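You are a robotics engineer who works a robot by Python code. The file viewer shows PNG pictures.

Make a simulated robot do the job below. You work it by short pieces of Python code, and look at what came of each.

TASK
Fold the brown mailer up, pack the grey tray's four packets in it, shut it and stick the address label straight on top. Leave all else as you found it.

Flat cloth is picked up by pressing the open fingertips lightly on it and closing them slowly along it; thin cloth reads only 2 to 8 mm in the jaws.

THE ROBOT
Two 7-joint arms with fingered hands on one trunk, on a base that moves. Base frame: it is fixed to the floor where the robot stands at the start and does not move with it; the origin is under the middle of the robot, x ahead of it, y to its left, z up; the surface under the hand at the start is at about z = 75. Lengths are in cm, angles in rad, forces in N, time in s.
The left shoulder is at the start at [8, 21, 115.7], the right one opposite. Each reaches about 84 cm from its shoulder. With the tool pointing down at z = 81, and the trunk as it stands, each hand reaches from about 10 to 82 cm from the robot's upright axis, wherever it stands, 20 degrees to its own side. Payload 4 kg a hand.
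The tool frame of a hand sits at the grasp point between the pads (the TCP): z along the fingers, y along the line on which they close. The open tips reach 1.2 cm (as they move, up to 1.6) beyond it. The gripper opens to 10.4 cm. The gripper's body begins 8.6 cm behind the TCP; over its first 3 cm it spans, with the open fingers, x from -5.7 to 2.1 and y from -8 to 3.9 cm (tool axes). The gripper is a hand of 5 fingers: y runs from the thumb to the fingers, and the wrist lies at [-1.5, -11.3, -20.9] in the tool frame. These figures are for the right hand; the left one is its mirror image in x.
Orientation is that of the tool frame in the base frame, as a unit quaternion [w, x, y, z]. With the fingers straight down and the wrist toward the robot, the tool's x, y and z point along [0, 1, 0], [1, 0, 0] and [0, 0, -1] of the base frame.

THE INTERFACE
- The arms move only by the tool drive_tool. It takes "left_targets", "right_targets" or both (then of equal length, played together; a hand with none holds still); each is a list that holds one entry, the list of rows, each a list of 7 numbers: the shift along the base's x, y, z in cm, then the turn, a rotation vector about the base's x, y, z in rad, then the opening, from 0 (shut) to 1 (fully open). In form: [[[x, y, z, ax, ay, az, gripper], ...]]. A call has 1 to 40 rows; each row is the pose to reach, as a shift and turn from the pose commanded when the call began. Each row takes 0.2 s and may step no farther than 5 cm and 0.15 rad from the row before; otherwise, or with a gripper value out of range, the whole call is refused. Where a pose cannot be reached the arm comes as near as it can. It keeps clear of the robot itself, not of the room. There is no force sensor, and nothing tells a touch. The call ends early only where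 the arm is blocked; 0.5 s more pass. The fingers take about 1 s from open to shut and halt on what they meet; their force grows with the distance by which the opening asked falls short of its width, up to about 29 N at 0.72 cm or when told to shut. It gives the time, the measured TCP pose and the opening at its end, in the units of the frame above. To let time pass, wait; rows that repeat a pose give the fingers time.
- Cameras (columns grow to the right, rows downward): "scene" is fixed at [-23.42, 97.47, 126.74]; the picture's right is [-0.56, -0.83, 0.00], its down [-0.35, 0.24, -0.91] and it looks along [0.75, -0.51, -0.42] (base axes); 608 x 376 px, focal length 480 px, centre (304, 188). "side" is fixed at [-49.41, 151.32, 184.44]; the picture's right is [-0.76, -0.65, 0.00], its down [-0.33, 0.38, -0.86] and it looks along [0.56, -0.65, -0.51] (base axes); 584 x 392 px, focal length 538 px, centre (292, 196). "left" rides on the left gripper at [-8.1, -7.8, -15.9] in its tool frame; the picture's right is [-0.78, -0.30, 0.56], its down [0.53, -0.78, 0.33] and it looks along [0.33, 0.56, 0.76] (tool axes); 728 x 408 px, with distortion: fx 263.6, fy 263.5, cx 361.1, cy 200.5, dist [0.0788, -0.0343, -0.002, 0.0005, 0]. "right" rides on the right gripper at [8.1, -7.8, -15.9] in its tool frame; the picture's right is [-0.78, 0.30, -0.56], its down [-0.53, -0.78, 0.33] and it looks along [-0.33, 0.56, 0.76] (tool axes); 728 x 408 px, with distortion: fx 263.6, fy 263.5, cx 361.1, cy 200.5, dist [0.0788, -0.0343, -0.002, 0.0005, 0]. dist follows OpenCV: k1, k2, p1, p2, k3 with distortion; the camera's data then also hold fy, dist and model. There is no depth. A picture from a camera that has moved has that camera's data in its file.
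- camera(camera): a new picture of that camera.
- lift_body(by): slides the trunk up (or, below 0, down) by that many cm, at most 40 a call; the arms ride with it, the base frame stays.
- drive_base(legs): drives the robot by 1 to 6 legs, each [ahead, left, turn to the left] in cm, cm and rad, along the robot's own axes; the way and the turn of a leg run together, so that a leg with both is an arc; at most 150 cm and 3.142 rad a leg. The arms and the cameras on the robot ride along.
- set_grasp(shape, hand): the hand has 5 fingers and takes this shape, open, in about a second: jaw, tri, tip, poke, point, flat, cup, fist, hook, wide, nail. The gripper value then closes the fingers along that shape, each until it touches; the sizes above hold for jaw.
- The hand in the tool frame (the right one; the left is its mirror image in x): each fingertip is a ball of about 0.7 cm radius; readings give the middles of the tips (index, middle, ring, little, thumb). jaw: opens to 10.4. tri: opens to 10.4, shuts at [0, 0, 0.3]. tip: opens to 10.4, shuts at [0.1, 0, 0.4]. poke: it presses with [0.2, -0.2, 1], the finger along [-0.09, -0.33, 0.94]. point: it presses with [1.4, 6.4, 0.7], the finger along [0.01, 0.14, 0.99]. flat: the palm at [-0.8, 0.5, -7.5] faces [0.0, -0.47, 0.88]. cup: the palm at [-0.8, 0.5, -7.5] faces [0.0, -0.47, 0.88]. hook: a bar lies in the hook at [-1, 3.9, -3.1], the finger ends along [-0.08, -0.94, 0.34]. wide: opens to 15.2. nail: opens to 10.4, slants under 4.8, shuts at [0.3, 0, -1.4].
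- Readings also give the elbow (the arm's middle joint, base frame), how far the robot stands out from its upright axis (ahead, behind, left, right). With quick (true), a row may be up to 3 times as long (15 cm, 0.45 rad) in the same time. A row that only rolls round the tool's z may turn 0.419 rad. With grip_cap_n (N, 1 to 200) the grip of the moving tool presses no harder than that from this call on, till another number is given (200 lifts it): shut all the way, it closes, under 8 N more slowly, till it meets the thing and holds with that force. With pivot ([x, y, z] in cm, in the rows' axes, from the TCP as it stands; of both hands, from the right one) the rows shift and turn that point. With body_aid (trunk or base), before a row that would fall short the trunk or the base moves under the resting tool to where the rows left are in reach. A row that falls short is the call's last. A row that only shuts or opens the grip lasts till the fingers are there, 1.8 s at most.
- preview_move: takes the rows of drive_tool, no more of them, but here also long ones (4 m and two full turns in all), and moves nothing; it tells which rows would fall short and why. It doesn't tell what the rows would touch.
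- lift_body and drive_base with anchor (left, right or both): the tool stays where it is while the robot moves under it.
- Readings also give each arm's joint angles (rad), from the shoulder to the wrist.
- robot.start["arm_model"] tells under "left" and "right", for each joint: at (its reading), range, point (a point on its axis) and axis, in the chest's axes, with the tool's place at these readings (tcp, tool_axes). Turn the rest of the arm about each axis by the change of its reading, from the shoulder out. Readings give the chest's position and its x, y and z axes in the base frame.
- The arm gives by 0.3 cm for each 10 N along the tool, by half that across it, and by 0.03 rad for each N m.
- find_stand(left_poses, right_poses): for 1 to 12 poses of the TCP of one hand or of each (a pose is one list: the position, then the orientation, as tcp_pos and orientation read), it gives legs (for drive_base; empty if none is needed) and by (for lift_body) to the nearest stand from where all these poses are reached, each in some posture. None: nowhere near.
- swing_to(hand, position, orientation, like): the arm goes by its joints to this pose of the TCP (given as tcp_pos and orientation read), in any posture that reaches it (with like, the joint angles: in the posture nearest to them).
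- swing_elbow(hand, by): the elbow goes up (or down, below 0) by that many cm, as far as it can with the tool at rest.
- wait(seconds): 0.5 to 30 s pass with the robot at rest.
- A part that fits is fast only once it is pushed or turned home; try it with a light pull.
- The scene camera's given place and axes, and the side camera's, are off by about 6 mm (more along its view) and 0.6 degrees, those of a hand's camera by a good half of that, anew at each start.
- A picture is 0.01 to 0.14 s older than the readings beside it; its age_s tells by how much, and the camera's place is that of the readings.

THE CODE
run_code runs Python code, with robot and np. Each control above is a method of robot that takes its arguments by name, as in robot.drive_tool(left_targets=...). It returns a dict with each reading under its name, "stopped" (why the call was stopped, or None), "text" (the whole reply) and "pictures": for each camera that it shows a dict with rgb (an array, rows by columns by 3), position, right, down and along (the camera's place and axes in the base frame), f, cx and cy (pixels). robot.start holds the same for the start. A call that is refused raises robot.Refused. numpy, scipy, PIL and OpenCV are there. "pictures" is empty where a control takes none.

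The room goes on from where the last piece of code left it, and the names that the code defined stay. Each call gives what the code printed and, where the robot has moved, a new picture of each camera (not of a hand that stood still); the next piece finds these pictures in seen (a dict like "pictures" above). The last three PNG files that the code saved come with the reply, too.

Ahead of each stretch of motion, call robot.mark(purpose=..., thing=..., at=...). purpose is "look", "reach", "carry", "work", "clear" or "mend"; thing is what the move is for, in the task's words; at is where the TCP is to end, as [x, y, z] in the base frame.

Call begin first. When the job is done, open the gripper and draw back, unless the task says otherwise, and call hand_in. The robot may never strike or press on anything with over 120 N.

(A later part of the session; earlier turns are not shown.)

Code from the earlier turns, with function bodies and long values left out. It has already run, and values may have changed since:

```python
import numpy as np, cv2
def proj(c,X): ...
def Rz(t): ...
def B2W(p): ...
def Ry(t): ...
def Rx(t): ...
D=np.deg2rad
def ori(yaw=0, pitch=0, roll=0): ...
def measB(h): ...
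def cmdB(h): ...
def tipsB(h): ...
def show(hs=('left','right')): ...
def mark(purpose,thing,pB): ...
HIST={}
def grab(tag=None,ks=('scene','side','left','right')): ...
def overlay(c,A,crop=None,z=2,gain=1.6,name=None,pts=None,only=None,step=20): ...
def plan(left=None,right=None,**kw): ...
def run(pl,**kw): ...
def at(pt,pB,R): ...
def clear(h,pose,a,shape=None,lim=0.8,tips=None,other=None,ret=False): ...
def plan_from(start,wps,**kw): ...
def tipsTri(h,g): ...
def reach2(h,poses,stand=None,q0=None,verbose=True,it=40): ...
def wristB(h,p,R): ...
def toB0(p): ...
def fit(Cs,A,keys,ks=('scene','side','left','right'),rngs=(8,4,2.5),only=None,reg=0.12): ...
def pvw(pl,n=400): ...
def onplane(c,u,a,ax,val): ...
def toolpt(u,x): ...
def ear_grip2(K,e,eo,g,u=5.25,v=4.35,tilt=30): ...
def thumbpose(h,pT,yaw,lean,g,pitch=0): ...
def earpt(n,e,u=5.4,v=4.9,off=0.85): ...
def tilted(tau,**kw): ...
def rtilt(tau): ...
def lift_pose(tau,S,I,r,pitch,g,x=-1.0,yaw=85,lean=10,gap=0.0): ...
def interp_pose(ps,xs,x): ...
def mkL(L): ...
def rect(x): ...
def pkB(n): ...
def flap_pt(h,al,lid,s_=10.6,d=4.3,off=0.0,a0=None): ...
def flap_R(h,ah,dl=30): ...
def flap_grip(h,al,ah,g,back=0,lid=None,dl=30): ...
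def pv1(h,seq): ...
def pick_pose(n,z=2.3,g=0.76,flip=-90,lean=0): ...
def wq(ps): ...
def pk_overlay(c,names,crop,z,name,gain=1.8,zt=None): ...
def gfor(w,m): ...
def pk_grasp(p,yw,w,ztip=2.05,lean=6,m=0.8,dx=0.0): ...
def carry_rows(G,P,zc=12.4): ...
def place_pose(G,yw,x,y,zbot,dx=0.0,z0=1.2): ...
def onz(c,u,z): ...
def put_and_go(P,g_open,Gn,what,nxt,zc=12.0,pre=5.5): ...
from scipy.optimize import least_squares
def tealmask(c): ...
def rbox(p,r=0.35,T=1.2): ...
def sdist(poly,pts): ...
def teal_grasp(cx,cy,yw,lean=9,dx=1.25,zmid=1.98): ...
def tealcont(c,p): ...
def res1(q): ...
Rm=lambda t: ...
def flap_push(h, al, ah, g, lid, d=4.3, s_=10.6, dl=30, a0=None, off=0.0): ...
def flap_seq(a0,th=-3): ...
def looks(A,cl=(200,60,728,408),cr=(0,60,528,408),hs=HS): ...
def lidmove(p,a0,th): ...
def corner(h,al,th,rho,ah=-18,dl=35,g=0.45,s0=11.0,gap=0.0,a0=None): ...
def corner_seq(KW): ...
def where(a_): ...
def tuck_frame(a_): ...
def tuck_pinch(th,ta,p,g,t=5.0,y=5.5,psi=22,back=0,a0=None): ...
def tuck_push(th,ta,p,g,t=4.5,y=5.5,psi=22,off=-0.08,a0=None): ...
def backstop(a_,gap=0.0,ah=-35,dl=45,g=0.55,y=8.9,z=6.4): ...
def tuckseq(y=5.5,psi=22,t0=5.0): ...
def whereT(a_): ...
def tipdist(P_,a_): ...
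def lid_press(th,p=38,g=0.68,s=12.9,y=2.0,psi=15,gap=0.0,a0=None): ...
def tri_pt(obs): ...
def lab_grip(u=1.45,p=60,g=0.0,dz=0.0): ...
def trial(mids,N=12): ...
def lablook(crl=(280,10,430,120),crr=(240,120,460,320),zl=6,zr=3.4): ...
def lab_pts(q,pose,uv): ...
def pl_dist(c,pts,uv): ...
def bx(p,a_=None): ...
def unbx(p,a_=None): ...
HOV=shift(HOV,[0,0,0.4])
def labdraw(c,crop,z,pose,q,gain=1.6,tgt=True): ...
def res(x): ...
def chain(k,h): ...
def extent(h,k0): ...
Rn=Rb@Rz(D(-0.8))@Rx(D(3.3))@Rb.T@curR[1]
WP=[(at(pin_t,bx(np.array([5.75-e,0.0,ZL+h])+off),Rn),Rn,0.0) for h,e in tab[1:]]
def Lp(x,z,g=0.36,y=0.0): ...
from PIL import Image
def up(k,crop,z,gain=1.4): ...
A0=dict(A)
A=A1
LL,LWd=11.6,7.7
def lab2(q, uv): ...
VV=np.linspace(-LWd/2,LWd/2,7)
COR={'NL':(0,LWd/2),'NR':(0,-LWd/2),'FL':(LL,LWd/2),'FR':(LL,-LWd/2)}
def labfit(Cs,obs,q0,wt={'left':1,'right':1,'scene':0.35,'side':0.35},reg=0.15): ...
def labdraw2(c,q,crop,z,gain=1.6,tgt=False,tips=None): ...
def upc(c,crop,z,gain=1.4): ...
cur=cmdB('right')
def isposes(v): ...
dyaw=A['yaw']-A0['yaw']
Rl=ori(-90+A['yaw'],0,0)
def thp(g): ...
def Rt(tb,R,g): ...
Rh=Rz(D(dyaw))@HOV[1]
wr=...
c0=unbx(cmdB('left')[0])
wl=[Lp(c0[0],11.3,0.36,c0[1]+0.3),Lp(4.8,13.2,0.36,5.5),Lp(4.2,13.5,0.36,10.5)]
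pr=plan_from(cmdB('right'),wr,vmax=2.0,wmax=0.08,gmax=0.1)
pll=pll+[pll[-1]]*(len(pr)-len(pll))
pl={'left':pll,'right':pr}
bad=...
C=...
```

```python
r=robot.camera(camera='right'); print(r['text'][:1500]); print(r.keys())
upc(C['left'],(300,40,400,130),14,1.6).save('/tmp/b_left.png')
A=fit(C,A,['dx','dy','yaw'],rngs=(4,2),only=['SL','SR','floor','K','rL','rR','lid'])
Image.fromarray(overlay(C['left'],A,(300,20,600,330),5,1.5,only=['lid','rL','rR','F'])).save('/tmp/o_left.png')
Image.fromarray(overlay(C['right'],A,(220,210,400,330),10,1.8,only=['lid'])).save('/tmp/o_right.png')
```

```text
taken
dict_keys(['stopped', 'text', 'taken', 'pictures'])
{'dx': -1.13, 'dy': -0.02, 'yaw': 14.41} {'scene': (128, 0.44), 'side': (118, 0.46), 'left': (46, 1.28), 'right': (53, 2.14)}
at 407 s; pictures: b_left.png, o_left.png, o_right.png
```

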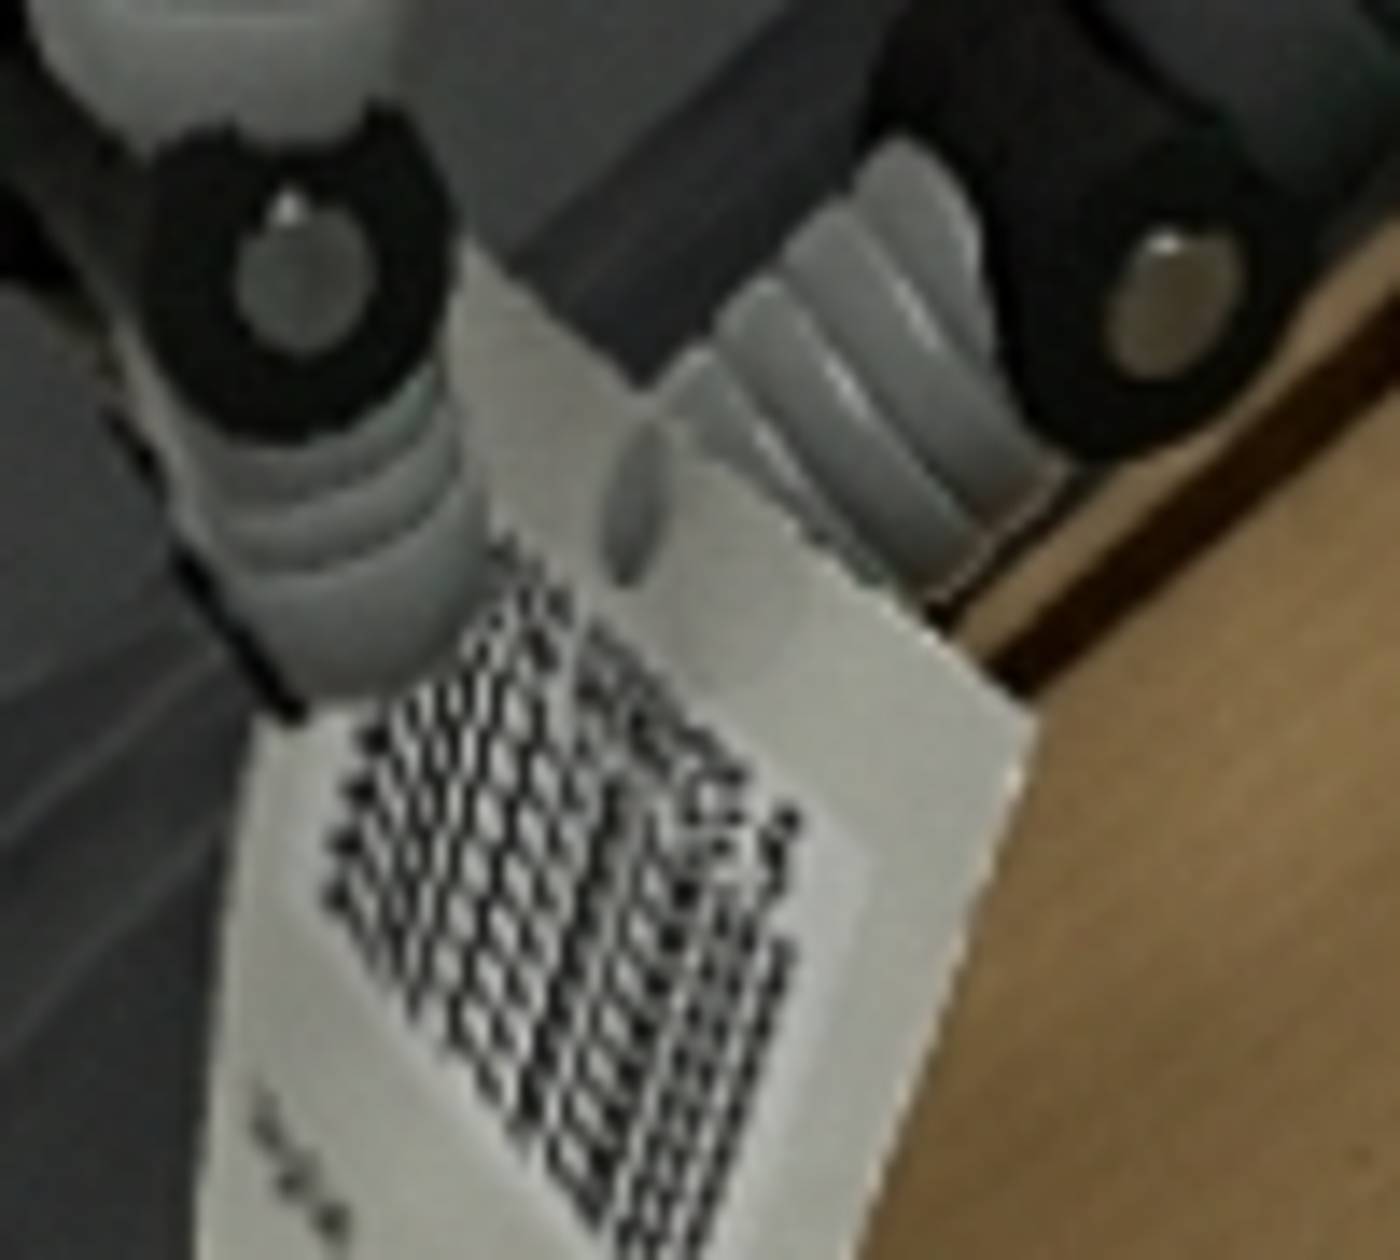

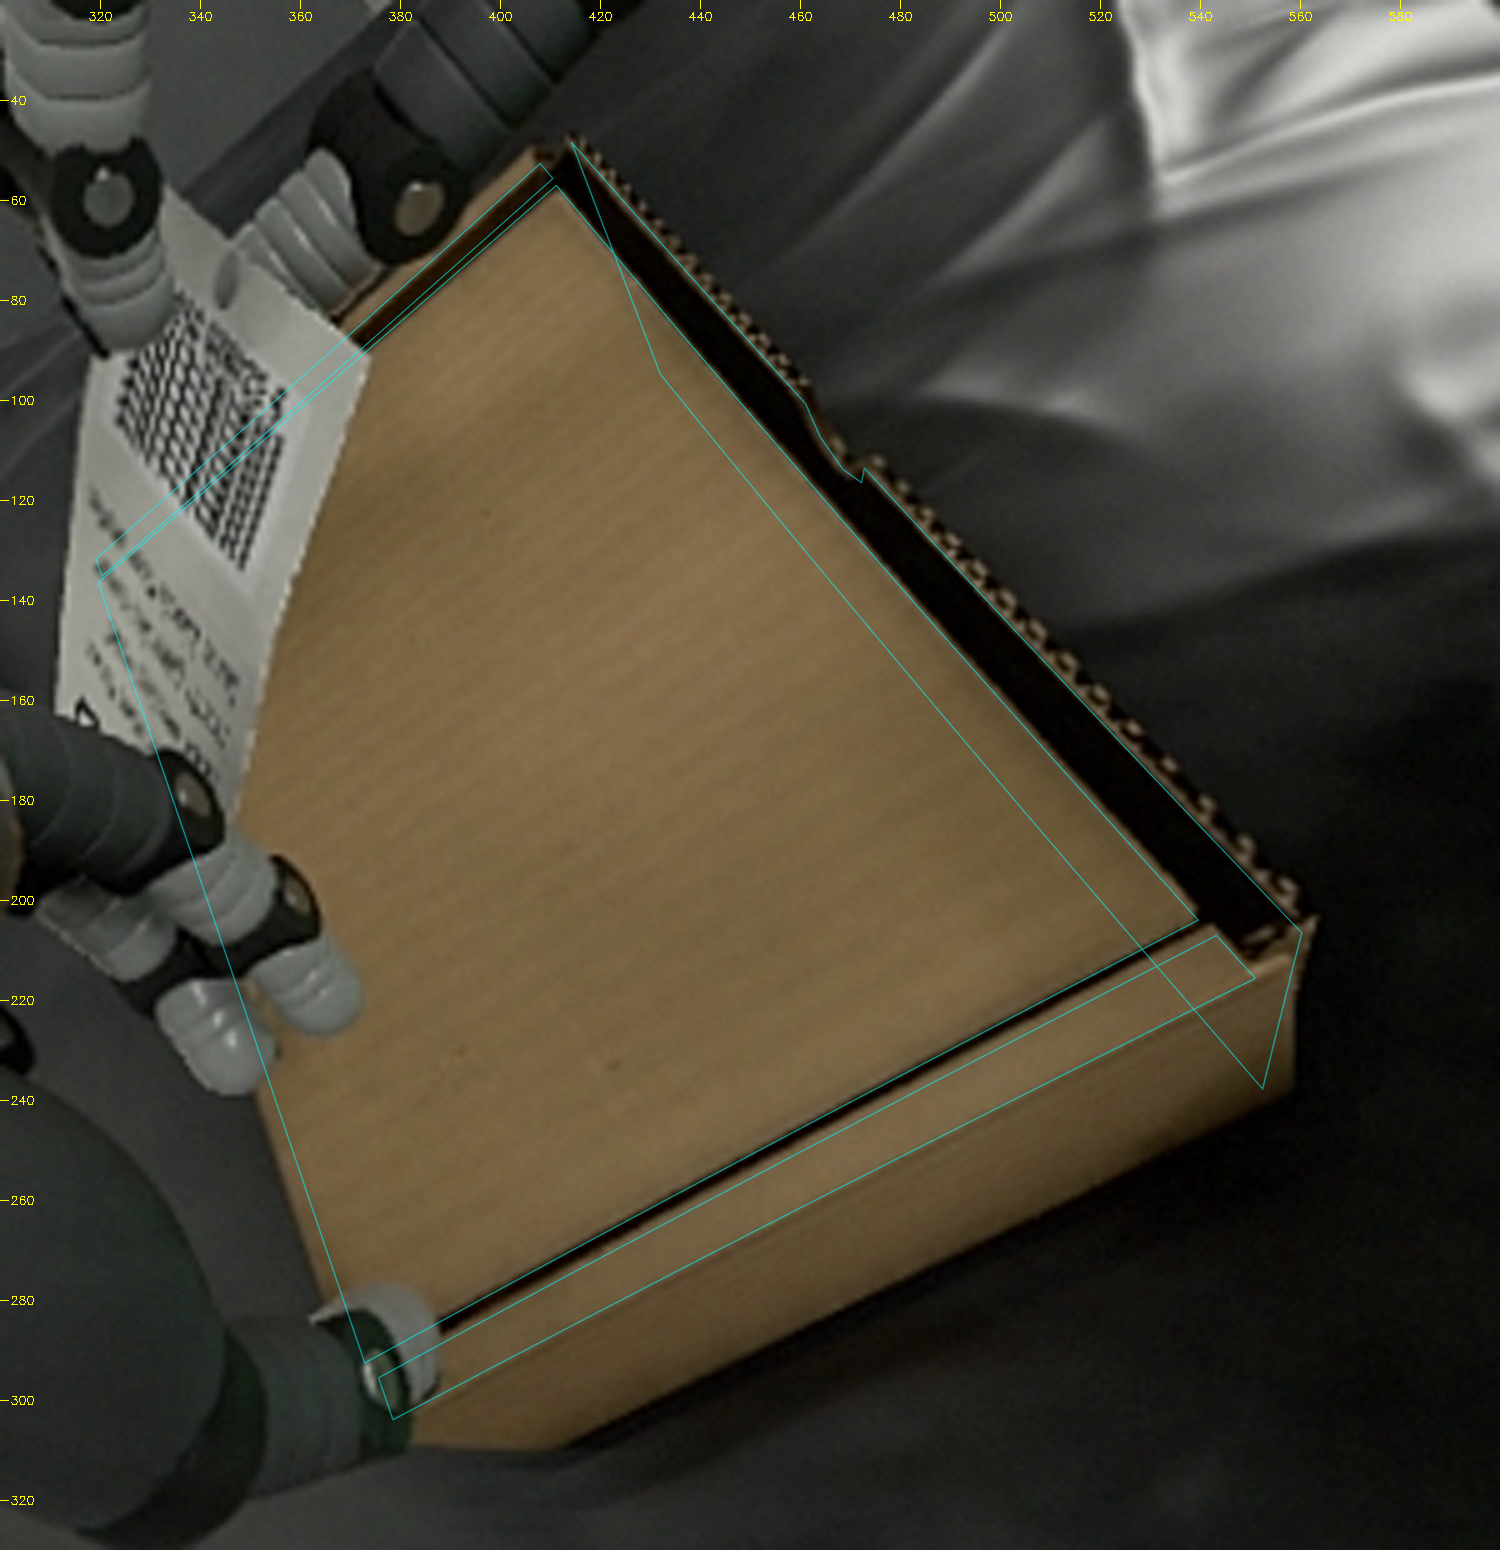

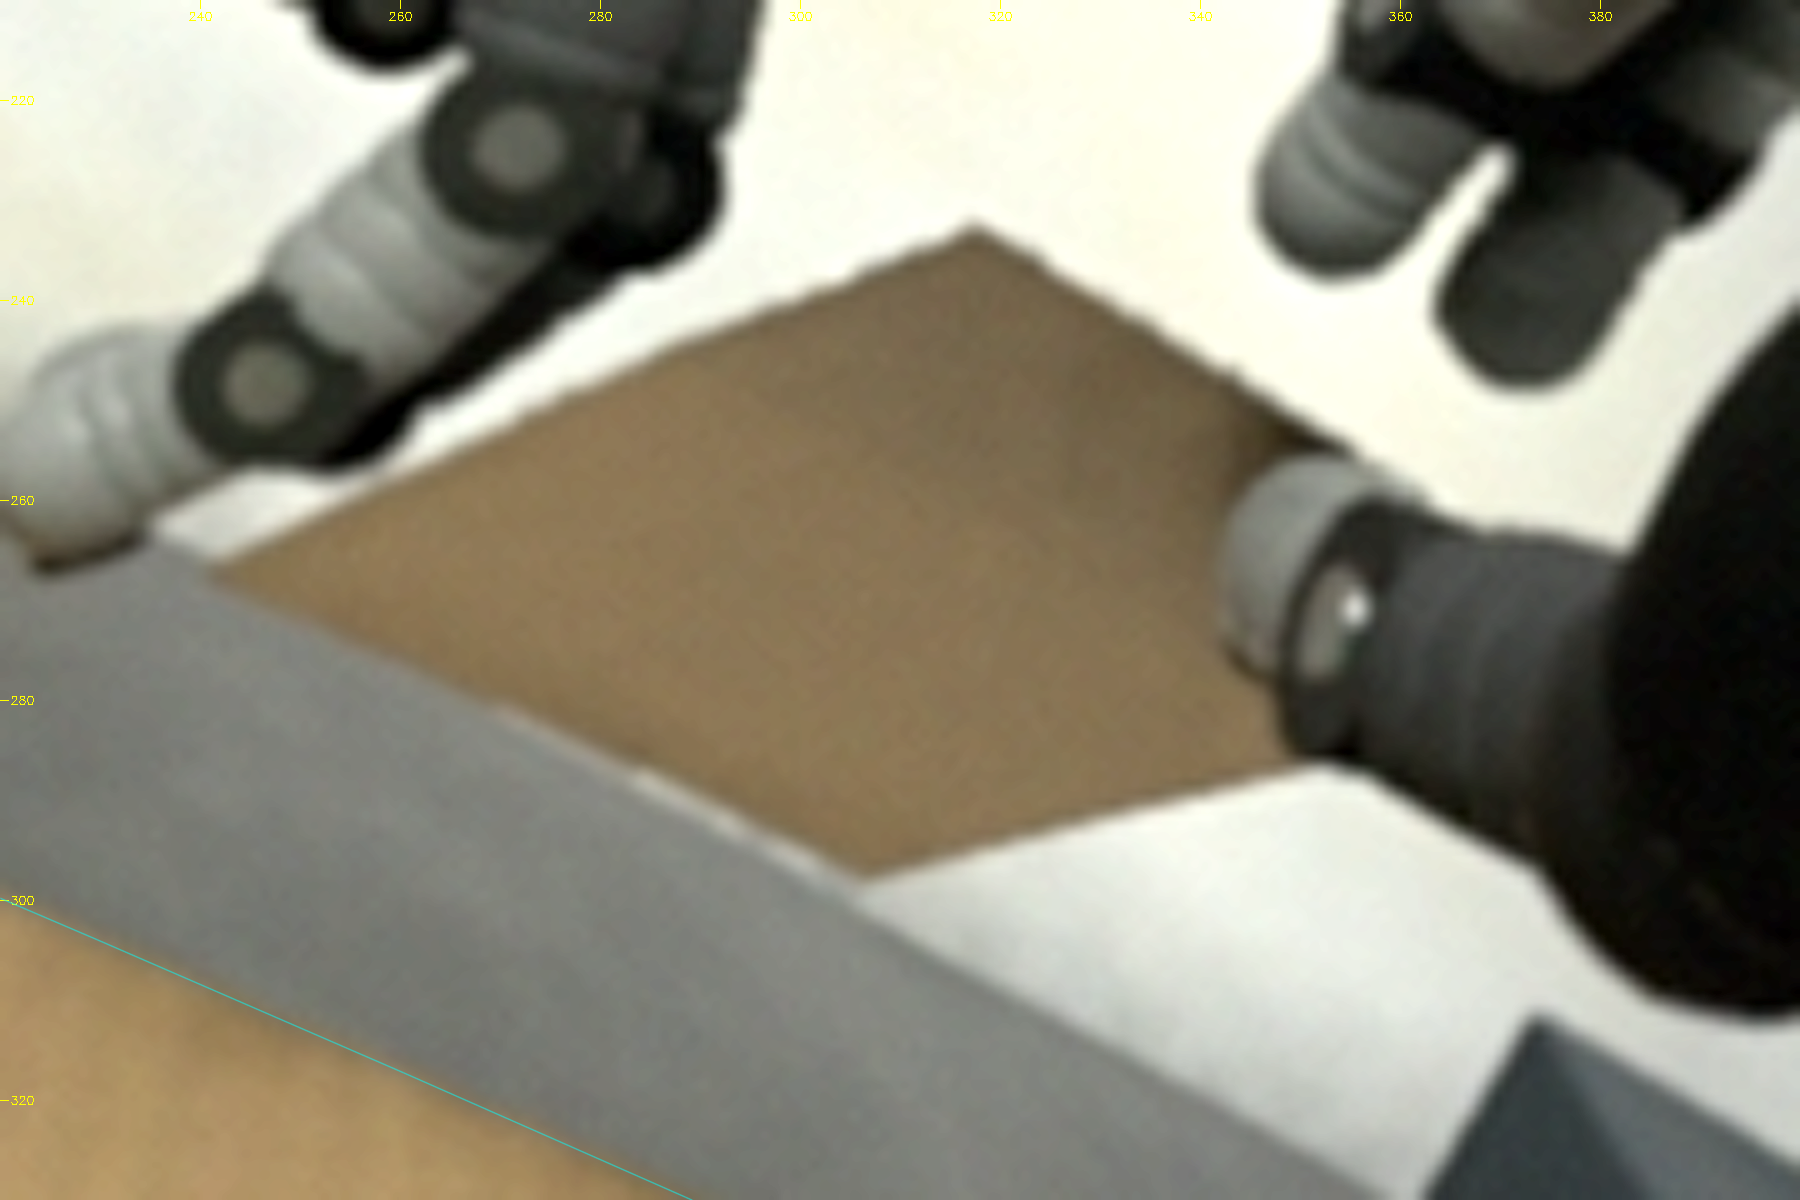

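```python
NS=3; sl=LL/NS
UU=np.linspace(0,LL,13)
EDG={'L':[(u,LWd/2) for u in UU],'R':[(u,-LWd/2) for u in UU],'N':[(0,v) for v in VV],'F':[(LL,v) for v in VV]}
C1=C; C=grab('re2')
print('pic change',[(k,round(float(np.abs(cv2.GaussianBlur(C[k]['rgb'].astype(float),(0,0),1.5)-cv2.GaussianBlur(C1[k]['rgb'].astype(float),(0,0),1.5)).max()),1),np.round(C[k]['position']-C1[k]['position'],2)) for k in ('left','right')])
obs=[('right','NL',(317.7,232.3)),('right','FL',(240.3,267.5)),('right','FR',(306.8,298.5)),('right','R',(351,286.7)),('right','N',(355.5,255)),('right','L',(290,244)),('right','L',(265,254.5)),
('left','NL',(374.1,91.1)),('left','N',(345.7,68)),('left','N',(333.6,56.6)),('left','R',(318.2,92.1)),('left','R',(313.9,129.3)),('left','R',(311,160)),('left','L',(356.6,142)),('left','L',(347.4,183))]
pm,Rm=measB('right'); th=pm+Rm@thp(0.15)
q,r=labfit(C1,obs,np.r_[th+[0,0,0.8],17,33,0,3,2],reg=0.03); print(np.round(q,2)); print(np.round(r,1))
Rb=Rz(D(q[3]))@Ry(D(q[4]))@Rx(D(q[5])); print('thumb in label frame',np.round((th-q[:3])@Rb,2)); print(np.round([unbx(p) for p in lab2(q,list(COR.values()))],2)); print('thumb box',np.round(unbx(th),2))
Image.fromarray(labdraw2(C['right'],q,(220,210,400,330),10,1.8,tips=[th])).save('/tmp/o_right.png')
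Image.fromarray(labdraw2(C['left'],q,(290,30,480,240),8,1.5,tgt=True,tips=[th])).save('/tmp/o_left.png')
```

```text
pic change [('left', 68.2, array([ 0.  ,  0.  , -0.01])), ('right', 99.8, array([-0.  , -0.02,  0.  ]))]
[-3.15 -0.58 18.7  27.2  29.8   1.78  6.76  8.6 ]
[ 3.5  1.1  1.9  0.7  2.9 -0.8  3.   0.4  1.7  0.9  0.7  1.4  0.8  2.
  2.3  1.1  3.1  1.   0.1  0.1  0.1  0.2]
thumb in label frame [ 0.4   0.37 -0.93]
[[-2.89  3.72 18.8 ]
 [-1.3  -3.81 18.6 ]
 [ 6.06  5.8  11.84]
 [ 7.65 -1.73 11.63]]
thumb box [-2.29  0.32 17.7 ]
at 407 s; pictures: o_right.png, o_left.png
```

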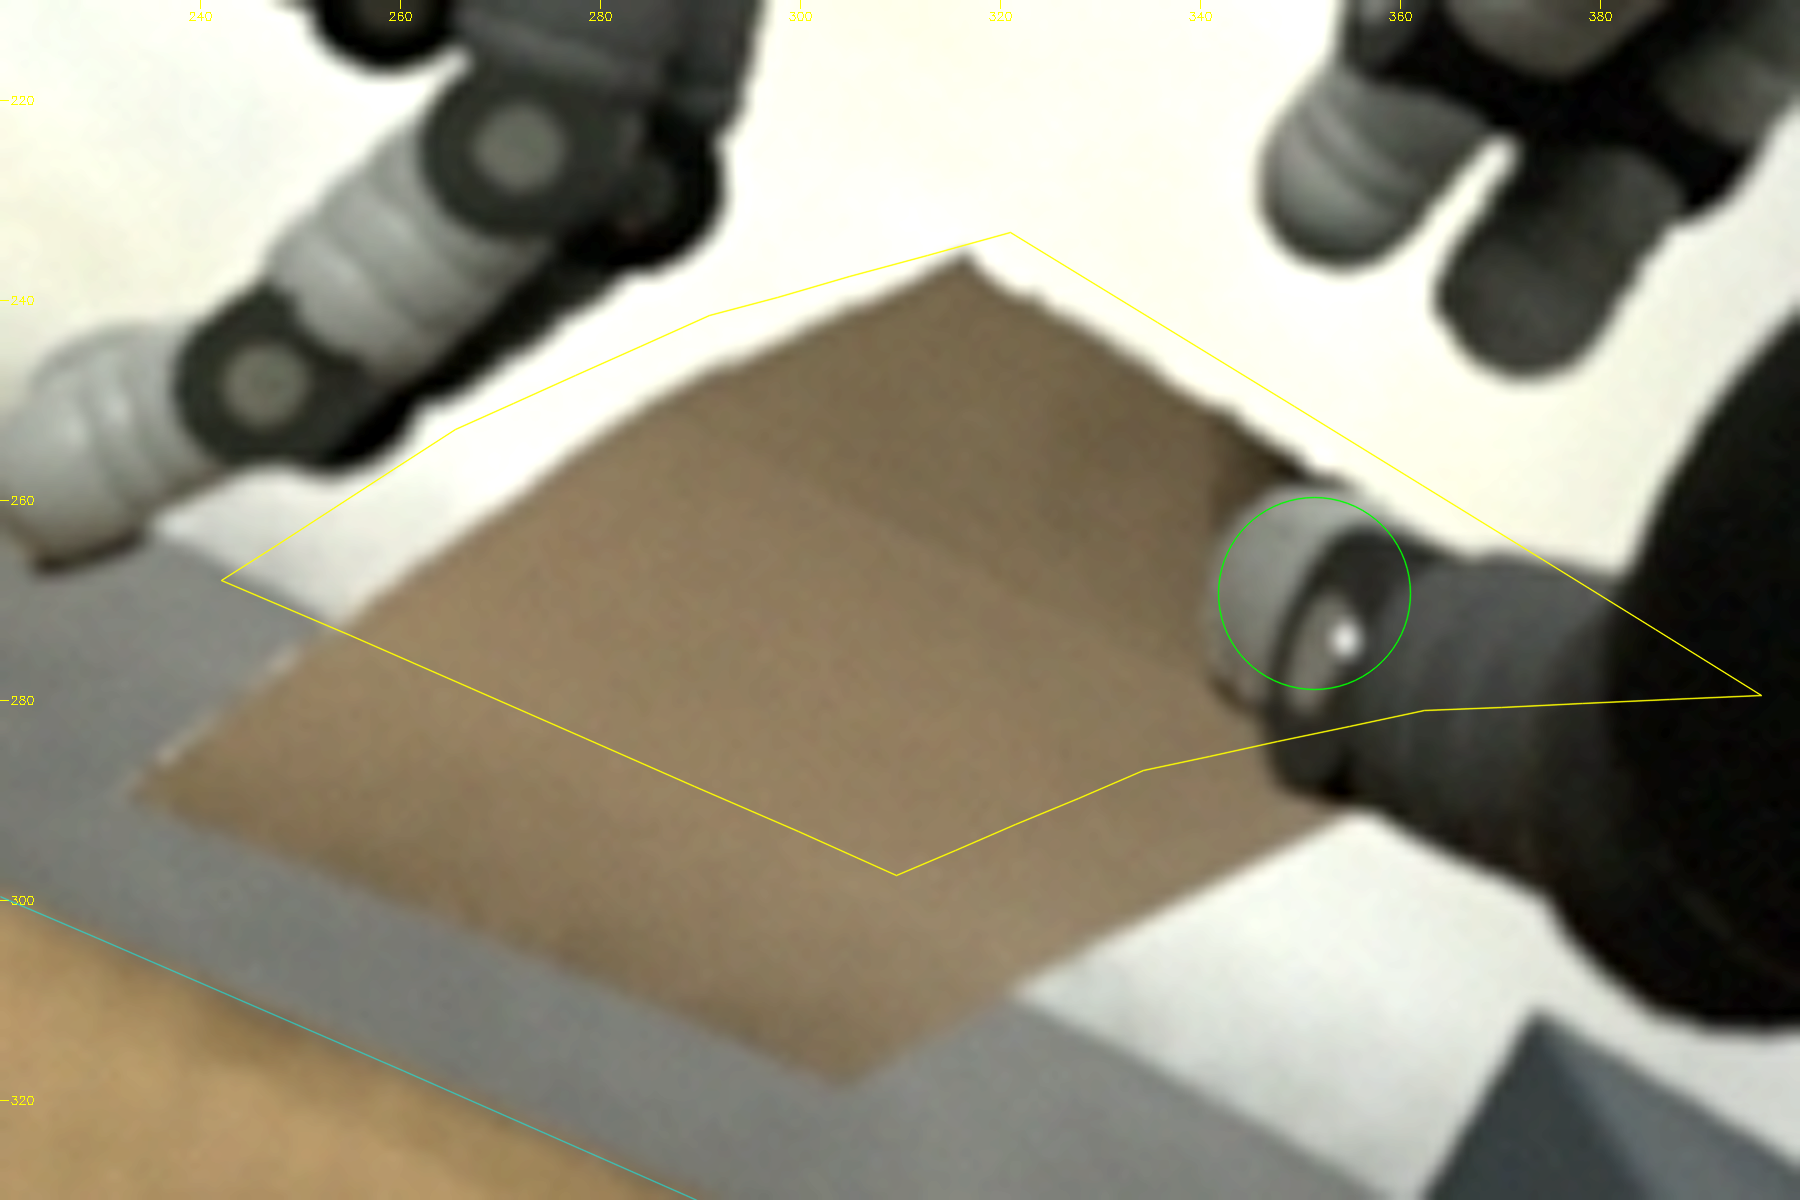

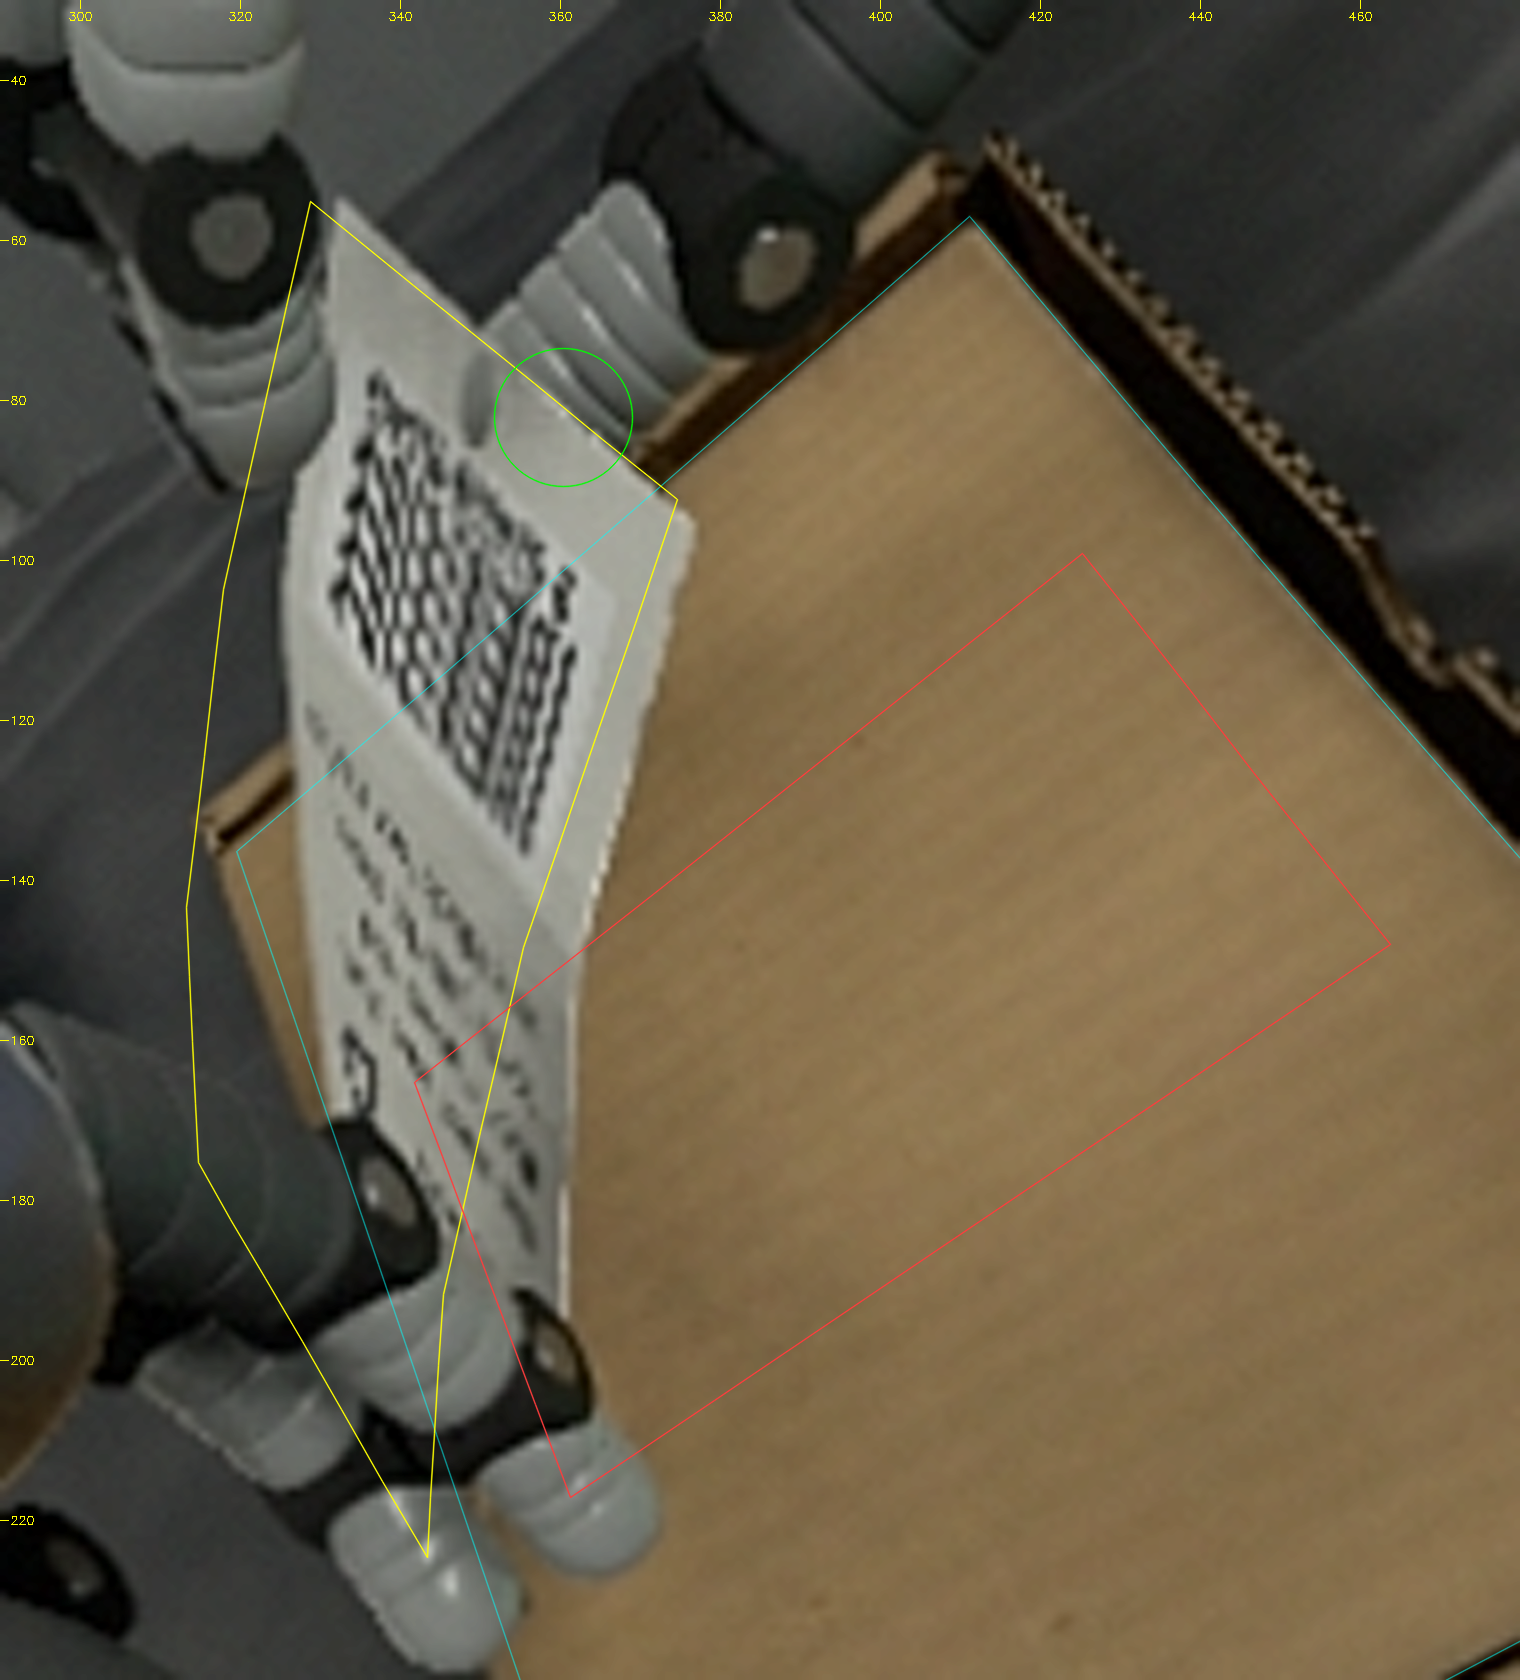

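```python
obs=[('right','NL',(316.3,234.8)),('right','FL',(232.3,289.5)),('right','FR',(304.5,319)),('right','R',(355.5,291.8)),('right','R',(321.5,309.5)),('right','N',(352,257)),('right','L',(290,247.5)),('right','L',(260,268.5)),
('left','NR',(332.3,54.6)),('left','NL',(377.1,95.3)),('left','R',(325.3,107.5)),('left','R',(328.1,142.5)),('left','R',(331.3,169.4)),('left','L',(363.8,145.6)),('left','L',(361.5,173.8)),('left','L',(361.4,192.5))]
def labfit2(Cs,obs,q0,th,wo=0.3):
    def f(x):
        q=x[:8]; of={'right':x[8:10],'left':x[10:12]}; r=[]
        for k,nm,uv in obs:
            uv=np.array(uv)+of[k]
            if nm in COR: r+=list(proj(Cs[k],B2W(lab2(q,[COR[nm]])))[0]-uv)
            else: r.append(pl_dist(Cs[k],lab2(q,EDG[nm]),uv))
        Rb=Rz(D(q[3]))@Ry(D(q[4]))@Rx(D(q[5]))
        return np.r_[r,wo*x[8:],5*(((th-q[:3])@Rb)[2]+0.63),0.02*q[6:]]
    s=least_squares(f,np.r_[q0,0,0,0,0]); return s.x,f(s.x)
for wo in (0.3,0.1):
    x,r=labfit2(C,obs,np.r_[th+[0,0,0.8],22,36,0,12,4],th,wo); q=x[:8]; print(np.round(x,2)); print(np.round(r,1))
    Rb=Rz(D(q[3]))@Ry(D(q[4]))@Rx(D(q[5])); print('thumb in label frame',np.round((th-q[:3])@Rb,2)); print(np.round([unbx(p) for p in lab2(q,list(COR.values()))],2))
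    lat=Rb[:,1]; print('lateral axis: heading',np.degrees(np.arctan2(-lat[0],lat[1]))-A['yaw'],'tilt',np.degrees(np.arcsin(lat[2])))
Image.fromarray(labdraw2(C['right'],q,(220,210,400,330),10,1.8,tips=[th])).save('/tmp/o_right.png')
Image.fromarray(labdraw2(HIST['labhover']['right'],None,(220,210,400,330),10,1.8)).save('/tmp/o_right0.png')
print('hand yaw now',np.degrees(np.arctan2(Rm[1,2],Rm[0,2])),'lat tilt',np.degrees(np.arcsin(Rm[2,0])))
```

```text
[-3.35 -0.44 18.52 25.77 36.6   1.78 13.24  1.29  0.59 -0.89  0.83  0.41]
[-0.   0.3 -0.2  0.3  0.3 -0.2  0.   0.1  0.2  0.2  0.1 -0.1  0.3  0.1
 -0.1  0.3  0.3  0.2  0.2  0.1  0.3  0.2 -0.3  0.2  0.1 -0.2  0.3  0. ]
thumb in label frame [ 0.49  0.16 -0.67]
[[-2.94  3.93 18.62]
 [-1.56 -3.65 18.43]
 [ 4.92  5.57 10.35]
 [ 6.29 -2.01 10.16]]
lateral axis: heading 10.303070335188075 tilt 1.4294932168749965
[-3.34 -0.42 18.53 25.82 36.57  1.81 13.26  1.26  0.39 -1.22  0.77  0.62]
[-0.   0.3 -0.2  0.3  0.3 -0.2  0.   0.1  0.2  0.2  0.1 -0.1  0.2  0.1
 -0.2  0.3  0.3  0.2  0.2  0.1  0.3  0.  -0.1  0.1  0.1 -0.3  0.3  0. ]
thumb in label frame [ 0.49  0.14 -0.68]
[[-2.93  3.95 18.63]
 [-1.55 -3.62 18.44]
 [ 4.93  5.6  10.36]
 [ 6.31 -1.98 10.17]]
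lateral axis: heading 10.331802893300999 tilt 1.4529085847391445
hand yaw now 16.178223827407443 lat tilt -0.043322285071142434
at 407 s; pictures: o_right.png, o_right0.png
```

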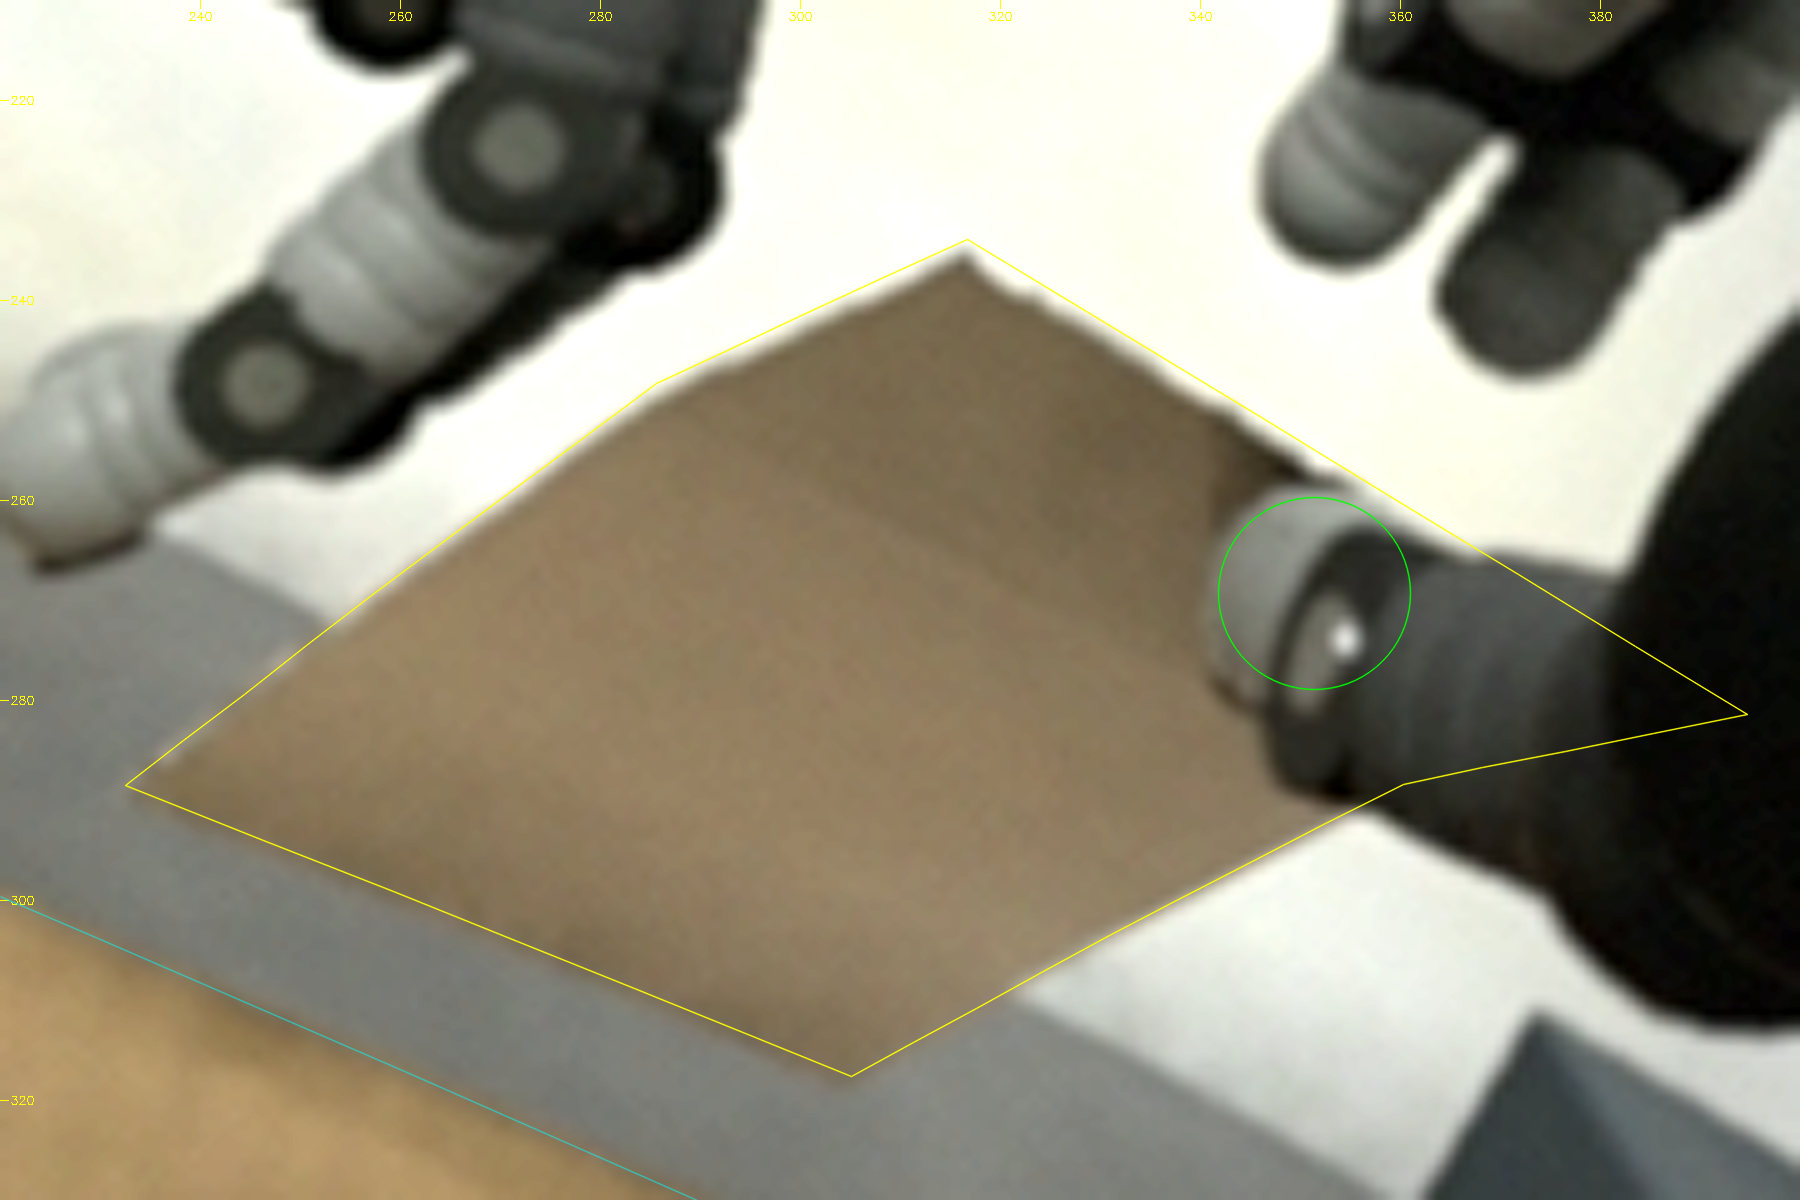

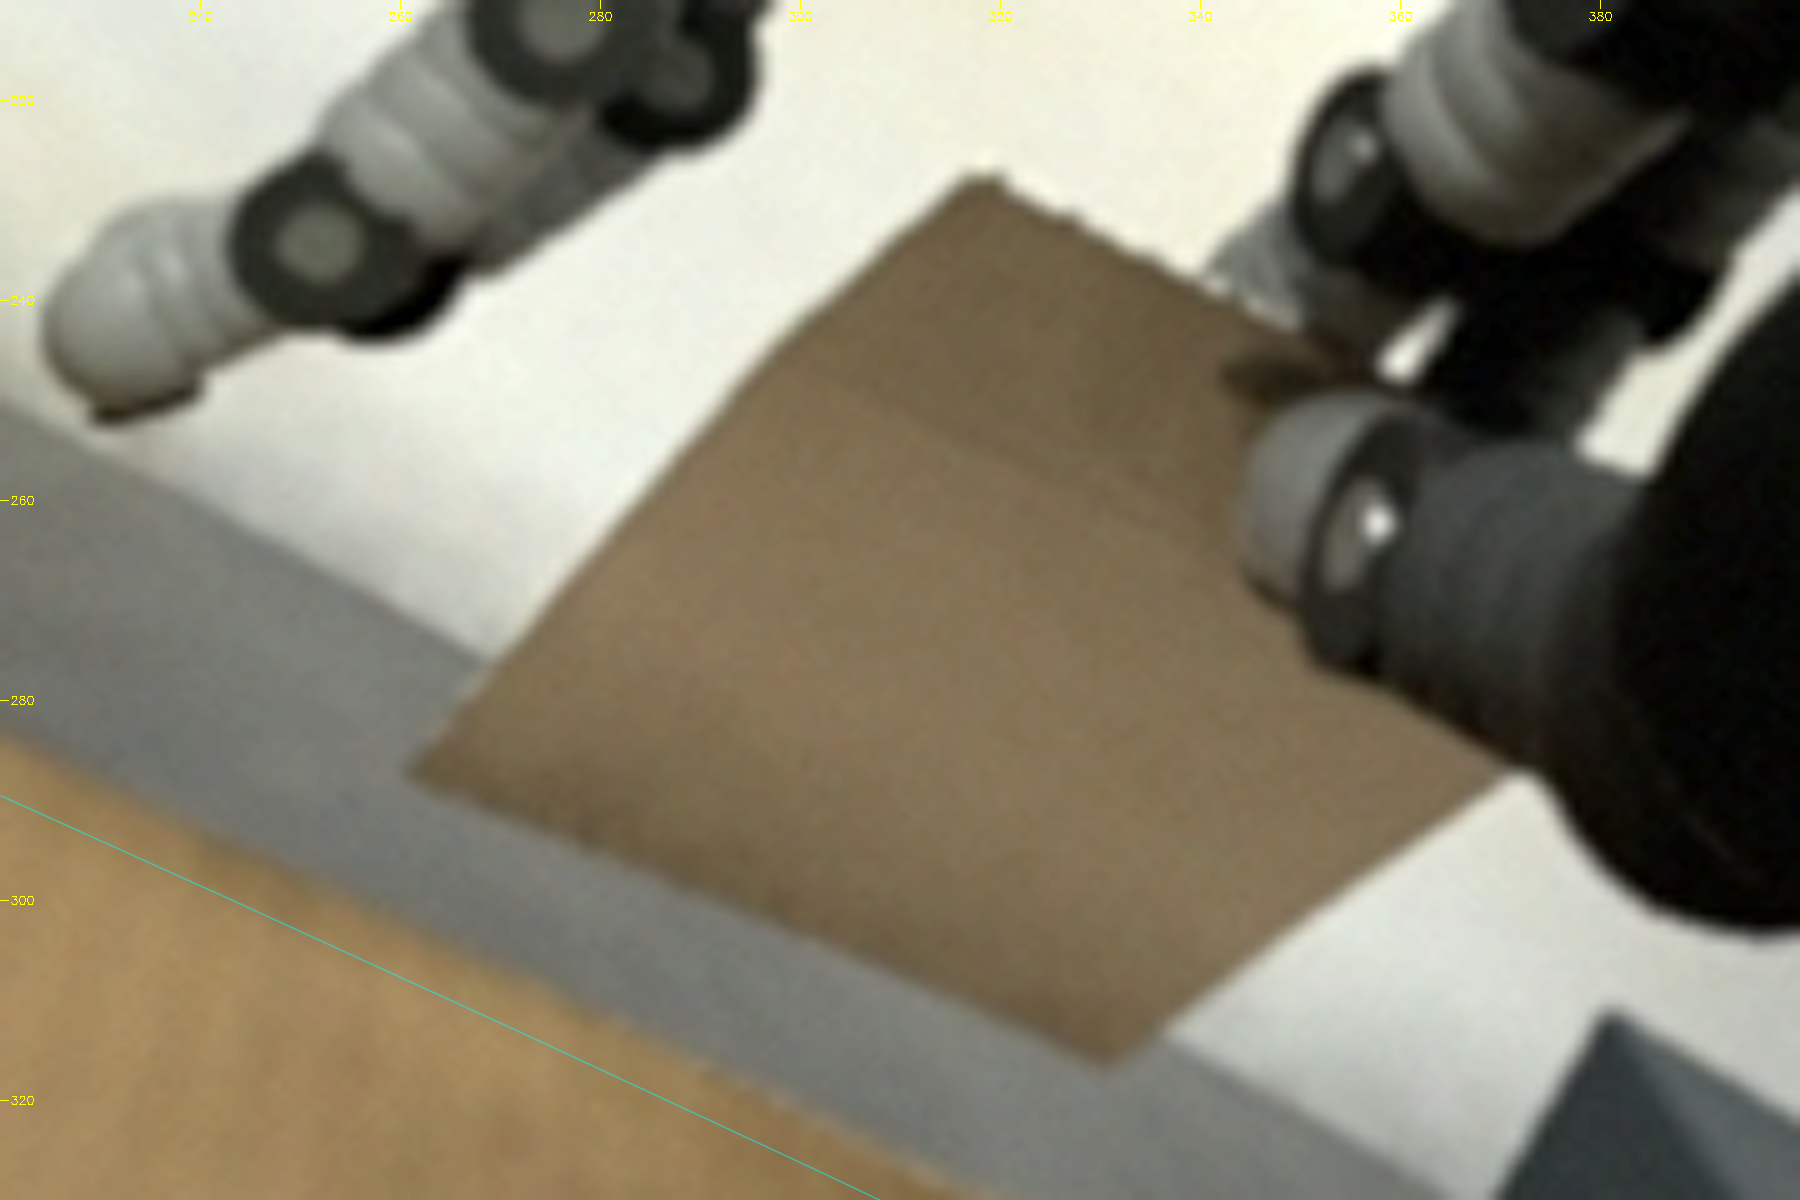

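```python
from scipy.optimize import minimize
A.update(dx=-1.15,dy=-0.1,yaw=14.2); Rl=ori(-90+A['yaw'],0,0)
qL=q.copy(); RbL=Rz(D(qL[3]))@Ry(D(qL[4]))@Rx(D(qL[5]))
pc,Rc_,gc=cmdB('right')
R_tl=Rm.T@RbL; o_tl=Rm.T@(qL[:3]-pm)          # label frame in the tool frame (g=0.15)
H1_t=o_tl+R_tl@[sl,0,0]
print('label in tool',np.round(o_tl,2),np.round(H1_t,2))
def hand_for(H1b,s,roll=0,yw=0):
    Rlab=Rz(D(A['yaw']+yw))@Ry(D(s))@Rx(D(roll)); R=Rlab@R_tl.T
    return (bx(H1b)-R@H1_t,R,0.15)
def shape_h(h,s):
    k=5.5
    E=lambda a:0.5*k*(a[0]**2+a[1]**2)-1.5*np.sin(D(s)+a[0])-0.5*np.sin(D(s)+a[0]+a[1])
    cons=[{'type':'ineq','fun':lambda a:h-sl*(np.sin(D(s)+a[0])+np.sin(D(s)+a[0]+a[1]))},{'type':'ineq','fun':lambda a:h-sl*np.sin(D(s)+a[0])}]
    a=minimize(E,[0,0],constraints=cons,method='SLSQP').x
    return np.degrees(a),sl*(np.cos(D(s)+a[0])+np.cos(D(s)+a[0]+a[1]))
S0=36.6; XF=5.8; ZL=8.2; WP2=[]
for h in (6.6,6.0,5.0,4.0,3.0,2.0,1.0,0.05):
    a,dh=shape_h(h,S0); WP2.append(hand_for([XF-dh,0,ZL+h],S0))
    p,R,g=WP2[-1]; print(h,np.round(a,1),round(dh,2),'thumb',np.round(unbx(p+R@thp(g)),2),'wrist',np.round(wristB('right',p,R),1))
print('hand yaw',np.degrees(np.arctan2(R[1,2],R[0,2])),'pitch',np.degrees(np.arctan2(R[2,1],np.hypot(R[0,1],R[1,1]))))
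pr=plan_from(cmdB('right'),WP2,vmax=1.1,wmax=0.08); print(len(pr))
print(pvw({'right':pr},700))
_=reach2('right',pr[::2]+[pr[-1]])
print(clear('right',pr[-1],A,'tri',1.5,tipsTri('right',0.15)))
```

```text
label in tool [-0.16 -0.77 -0.08] [ 0.37 -1.24  3.72]
6.6 [13.2  3.1] 4.82 thumb [-2.15  0.14 16.27] wrist [-26.3  -4.2  18.3]
6.0 [12.8  2.9] 4.87 thumb [-2.2   0.14 15.67] wrist [-26.3  -4.2  17.7]
5.0 [ 4.5 -1.7] 5.9 thumb [-3.22  0.14 14.67] wrist [-27.3  -4.5  16.7]
4.0 [-2.5 -5.8] 6.61 thumb [-3.93  0.14 13.67] wrist [-28.   -4.7  15.7]
3.0 [-9.  -9.4] 7.1 thumb [-4.42  0.14 12.67] wrist [-28.5  -4.8  14.7]
2.0 [-15.1 -12.8] 7.42 thumb [-4.74  0.14 11.67] wrist [-28.8  -4.9  13.7]
1.0 [-21.6 -15. ] 7.6 thumb [-4.92  0.14 10.67] wrist [-29.   -4.9  12.7]
0.05 [-35.9  -0.7] 7.73 thumb [-5.05  0.14  9.72] wrist [-29.1  -4.9  11.7]
hand yaw 4.814090185639405 pitch 60.29142668359531
11
every row is in reach
right fingertips at the last pose, as now bent (base frame): [[45.1, 7.8, 87.2], [45.5, 6.0, 87.3], [39.7, 3.0, 88.4], [39.4, 1.8, 88.6], [43.8, 6.5, 84.7]]
True
r [-2.9 -0.2 19. ] err 0.00 q [ 0.61 -0.49 -0.83  2.05 -0.73 -0.    0.37] margin 0.52@4 elbow [-54. -14.  14.]
r [-2.9 -0.4 17.7] err 0.00 q [ 0.86 -0.69 -0.96  1.98 -0.54  0.16 -0.03] margin 0.46@2 elbow [-56.  -8.  17.]
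r [-3.7 -0.6 16.2] err 0.00 q [ 0.79 -0.69 -0.91  1.94 -0.21  0.22 -0.35] margin 0.46@2 elbow [-57.  -9.  17.]
r [-4.8 -0.9 14.5] err 0.00 q [ 0.66 -0.65 -0.83  1.91  0.09  0.28 -0.58] margin 0.50@2 elbow [-58. -11.  17.]
r [-5.4 -1.1 12.6] err 0.00 q [ 0.51 -0.59 -0.75  1.87  0.33  0.36 -0.75] margin 0.56@2 elbow [-57. -14.  16.]
r [-5.6 -1.1 11.2] err 0.00 q [ 0.38 -0.53 -0.69  1.82  0.52  0.44 -0.87] margin 0.62@2 elbow [-57. -17.  15.]
r [-5.6 -1.1 11.2] err 0.00 q [ 0.28 -0.49 -0.65  1.82  0.67  0.47 -0.98] margin 0.66@2 elbow [-56. -18.  14.]
thT-lid:0.8 thM-lid:1.1 thP-lid:1.2 thP-tuck:1.4
at 407 s; pictures: scene, side
```

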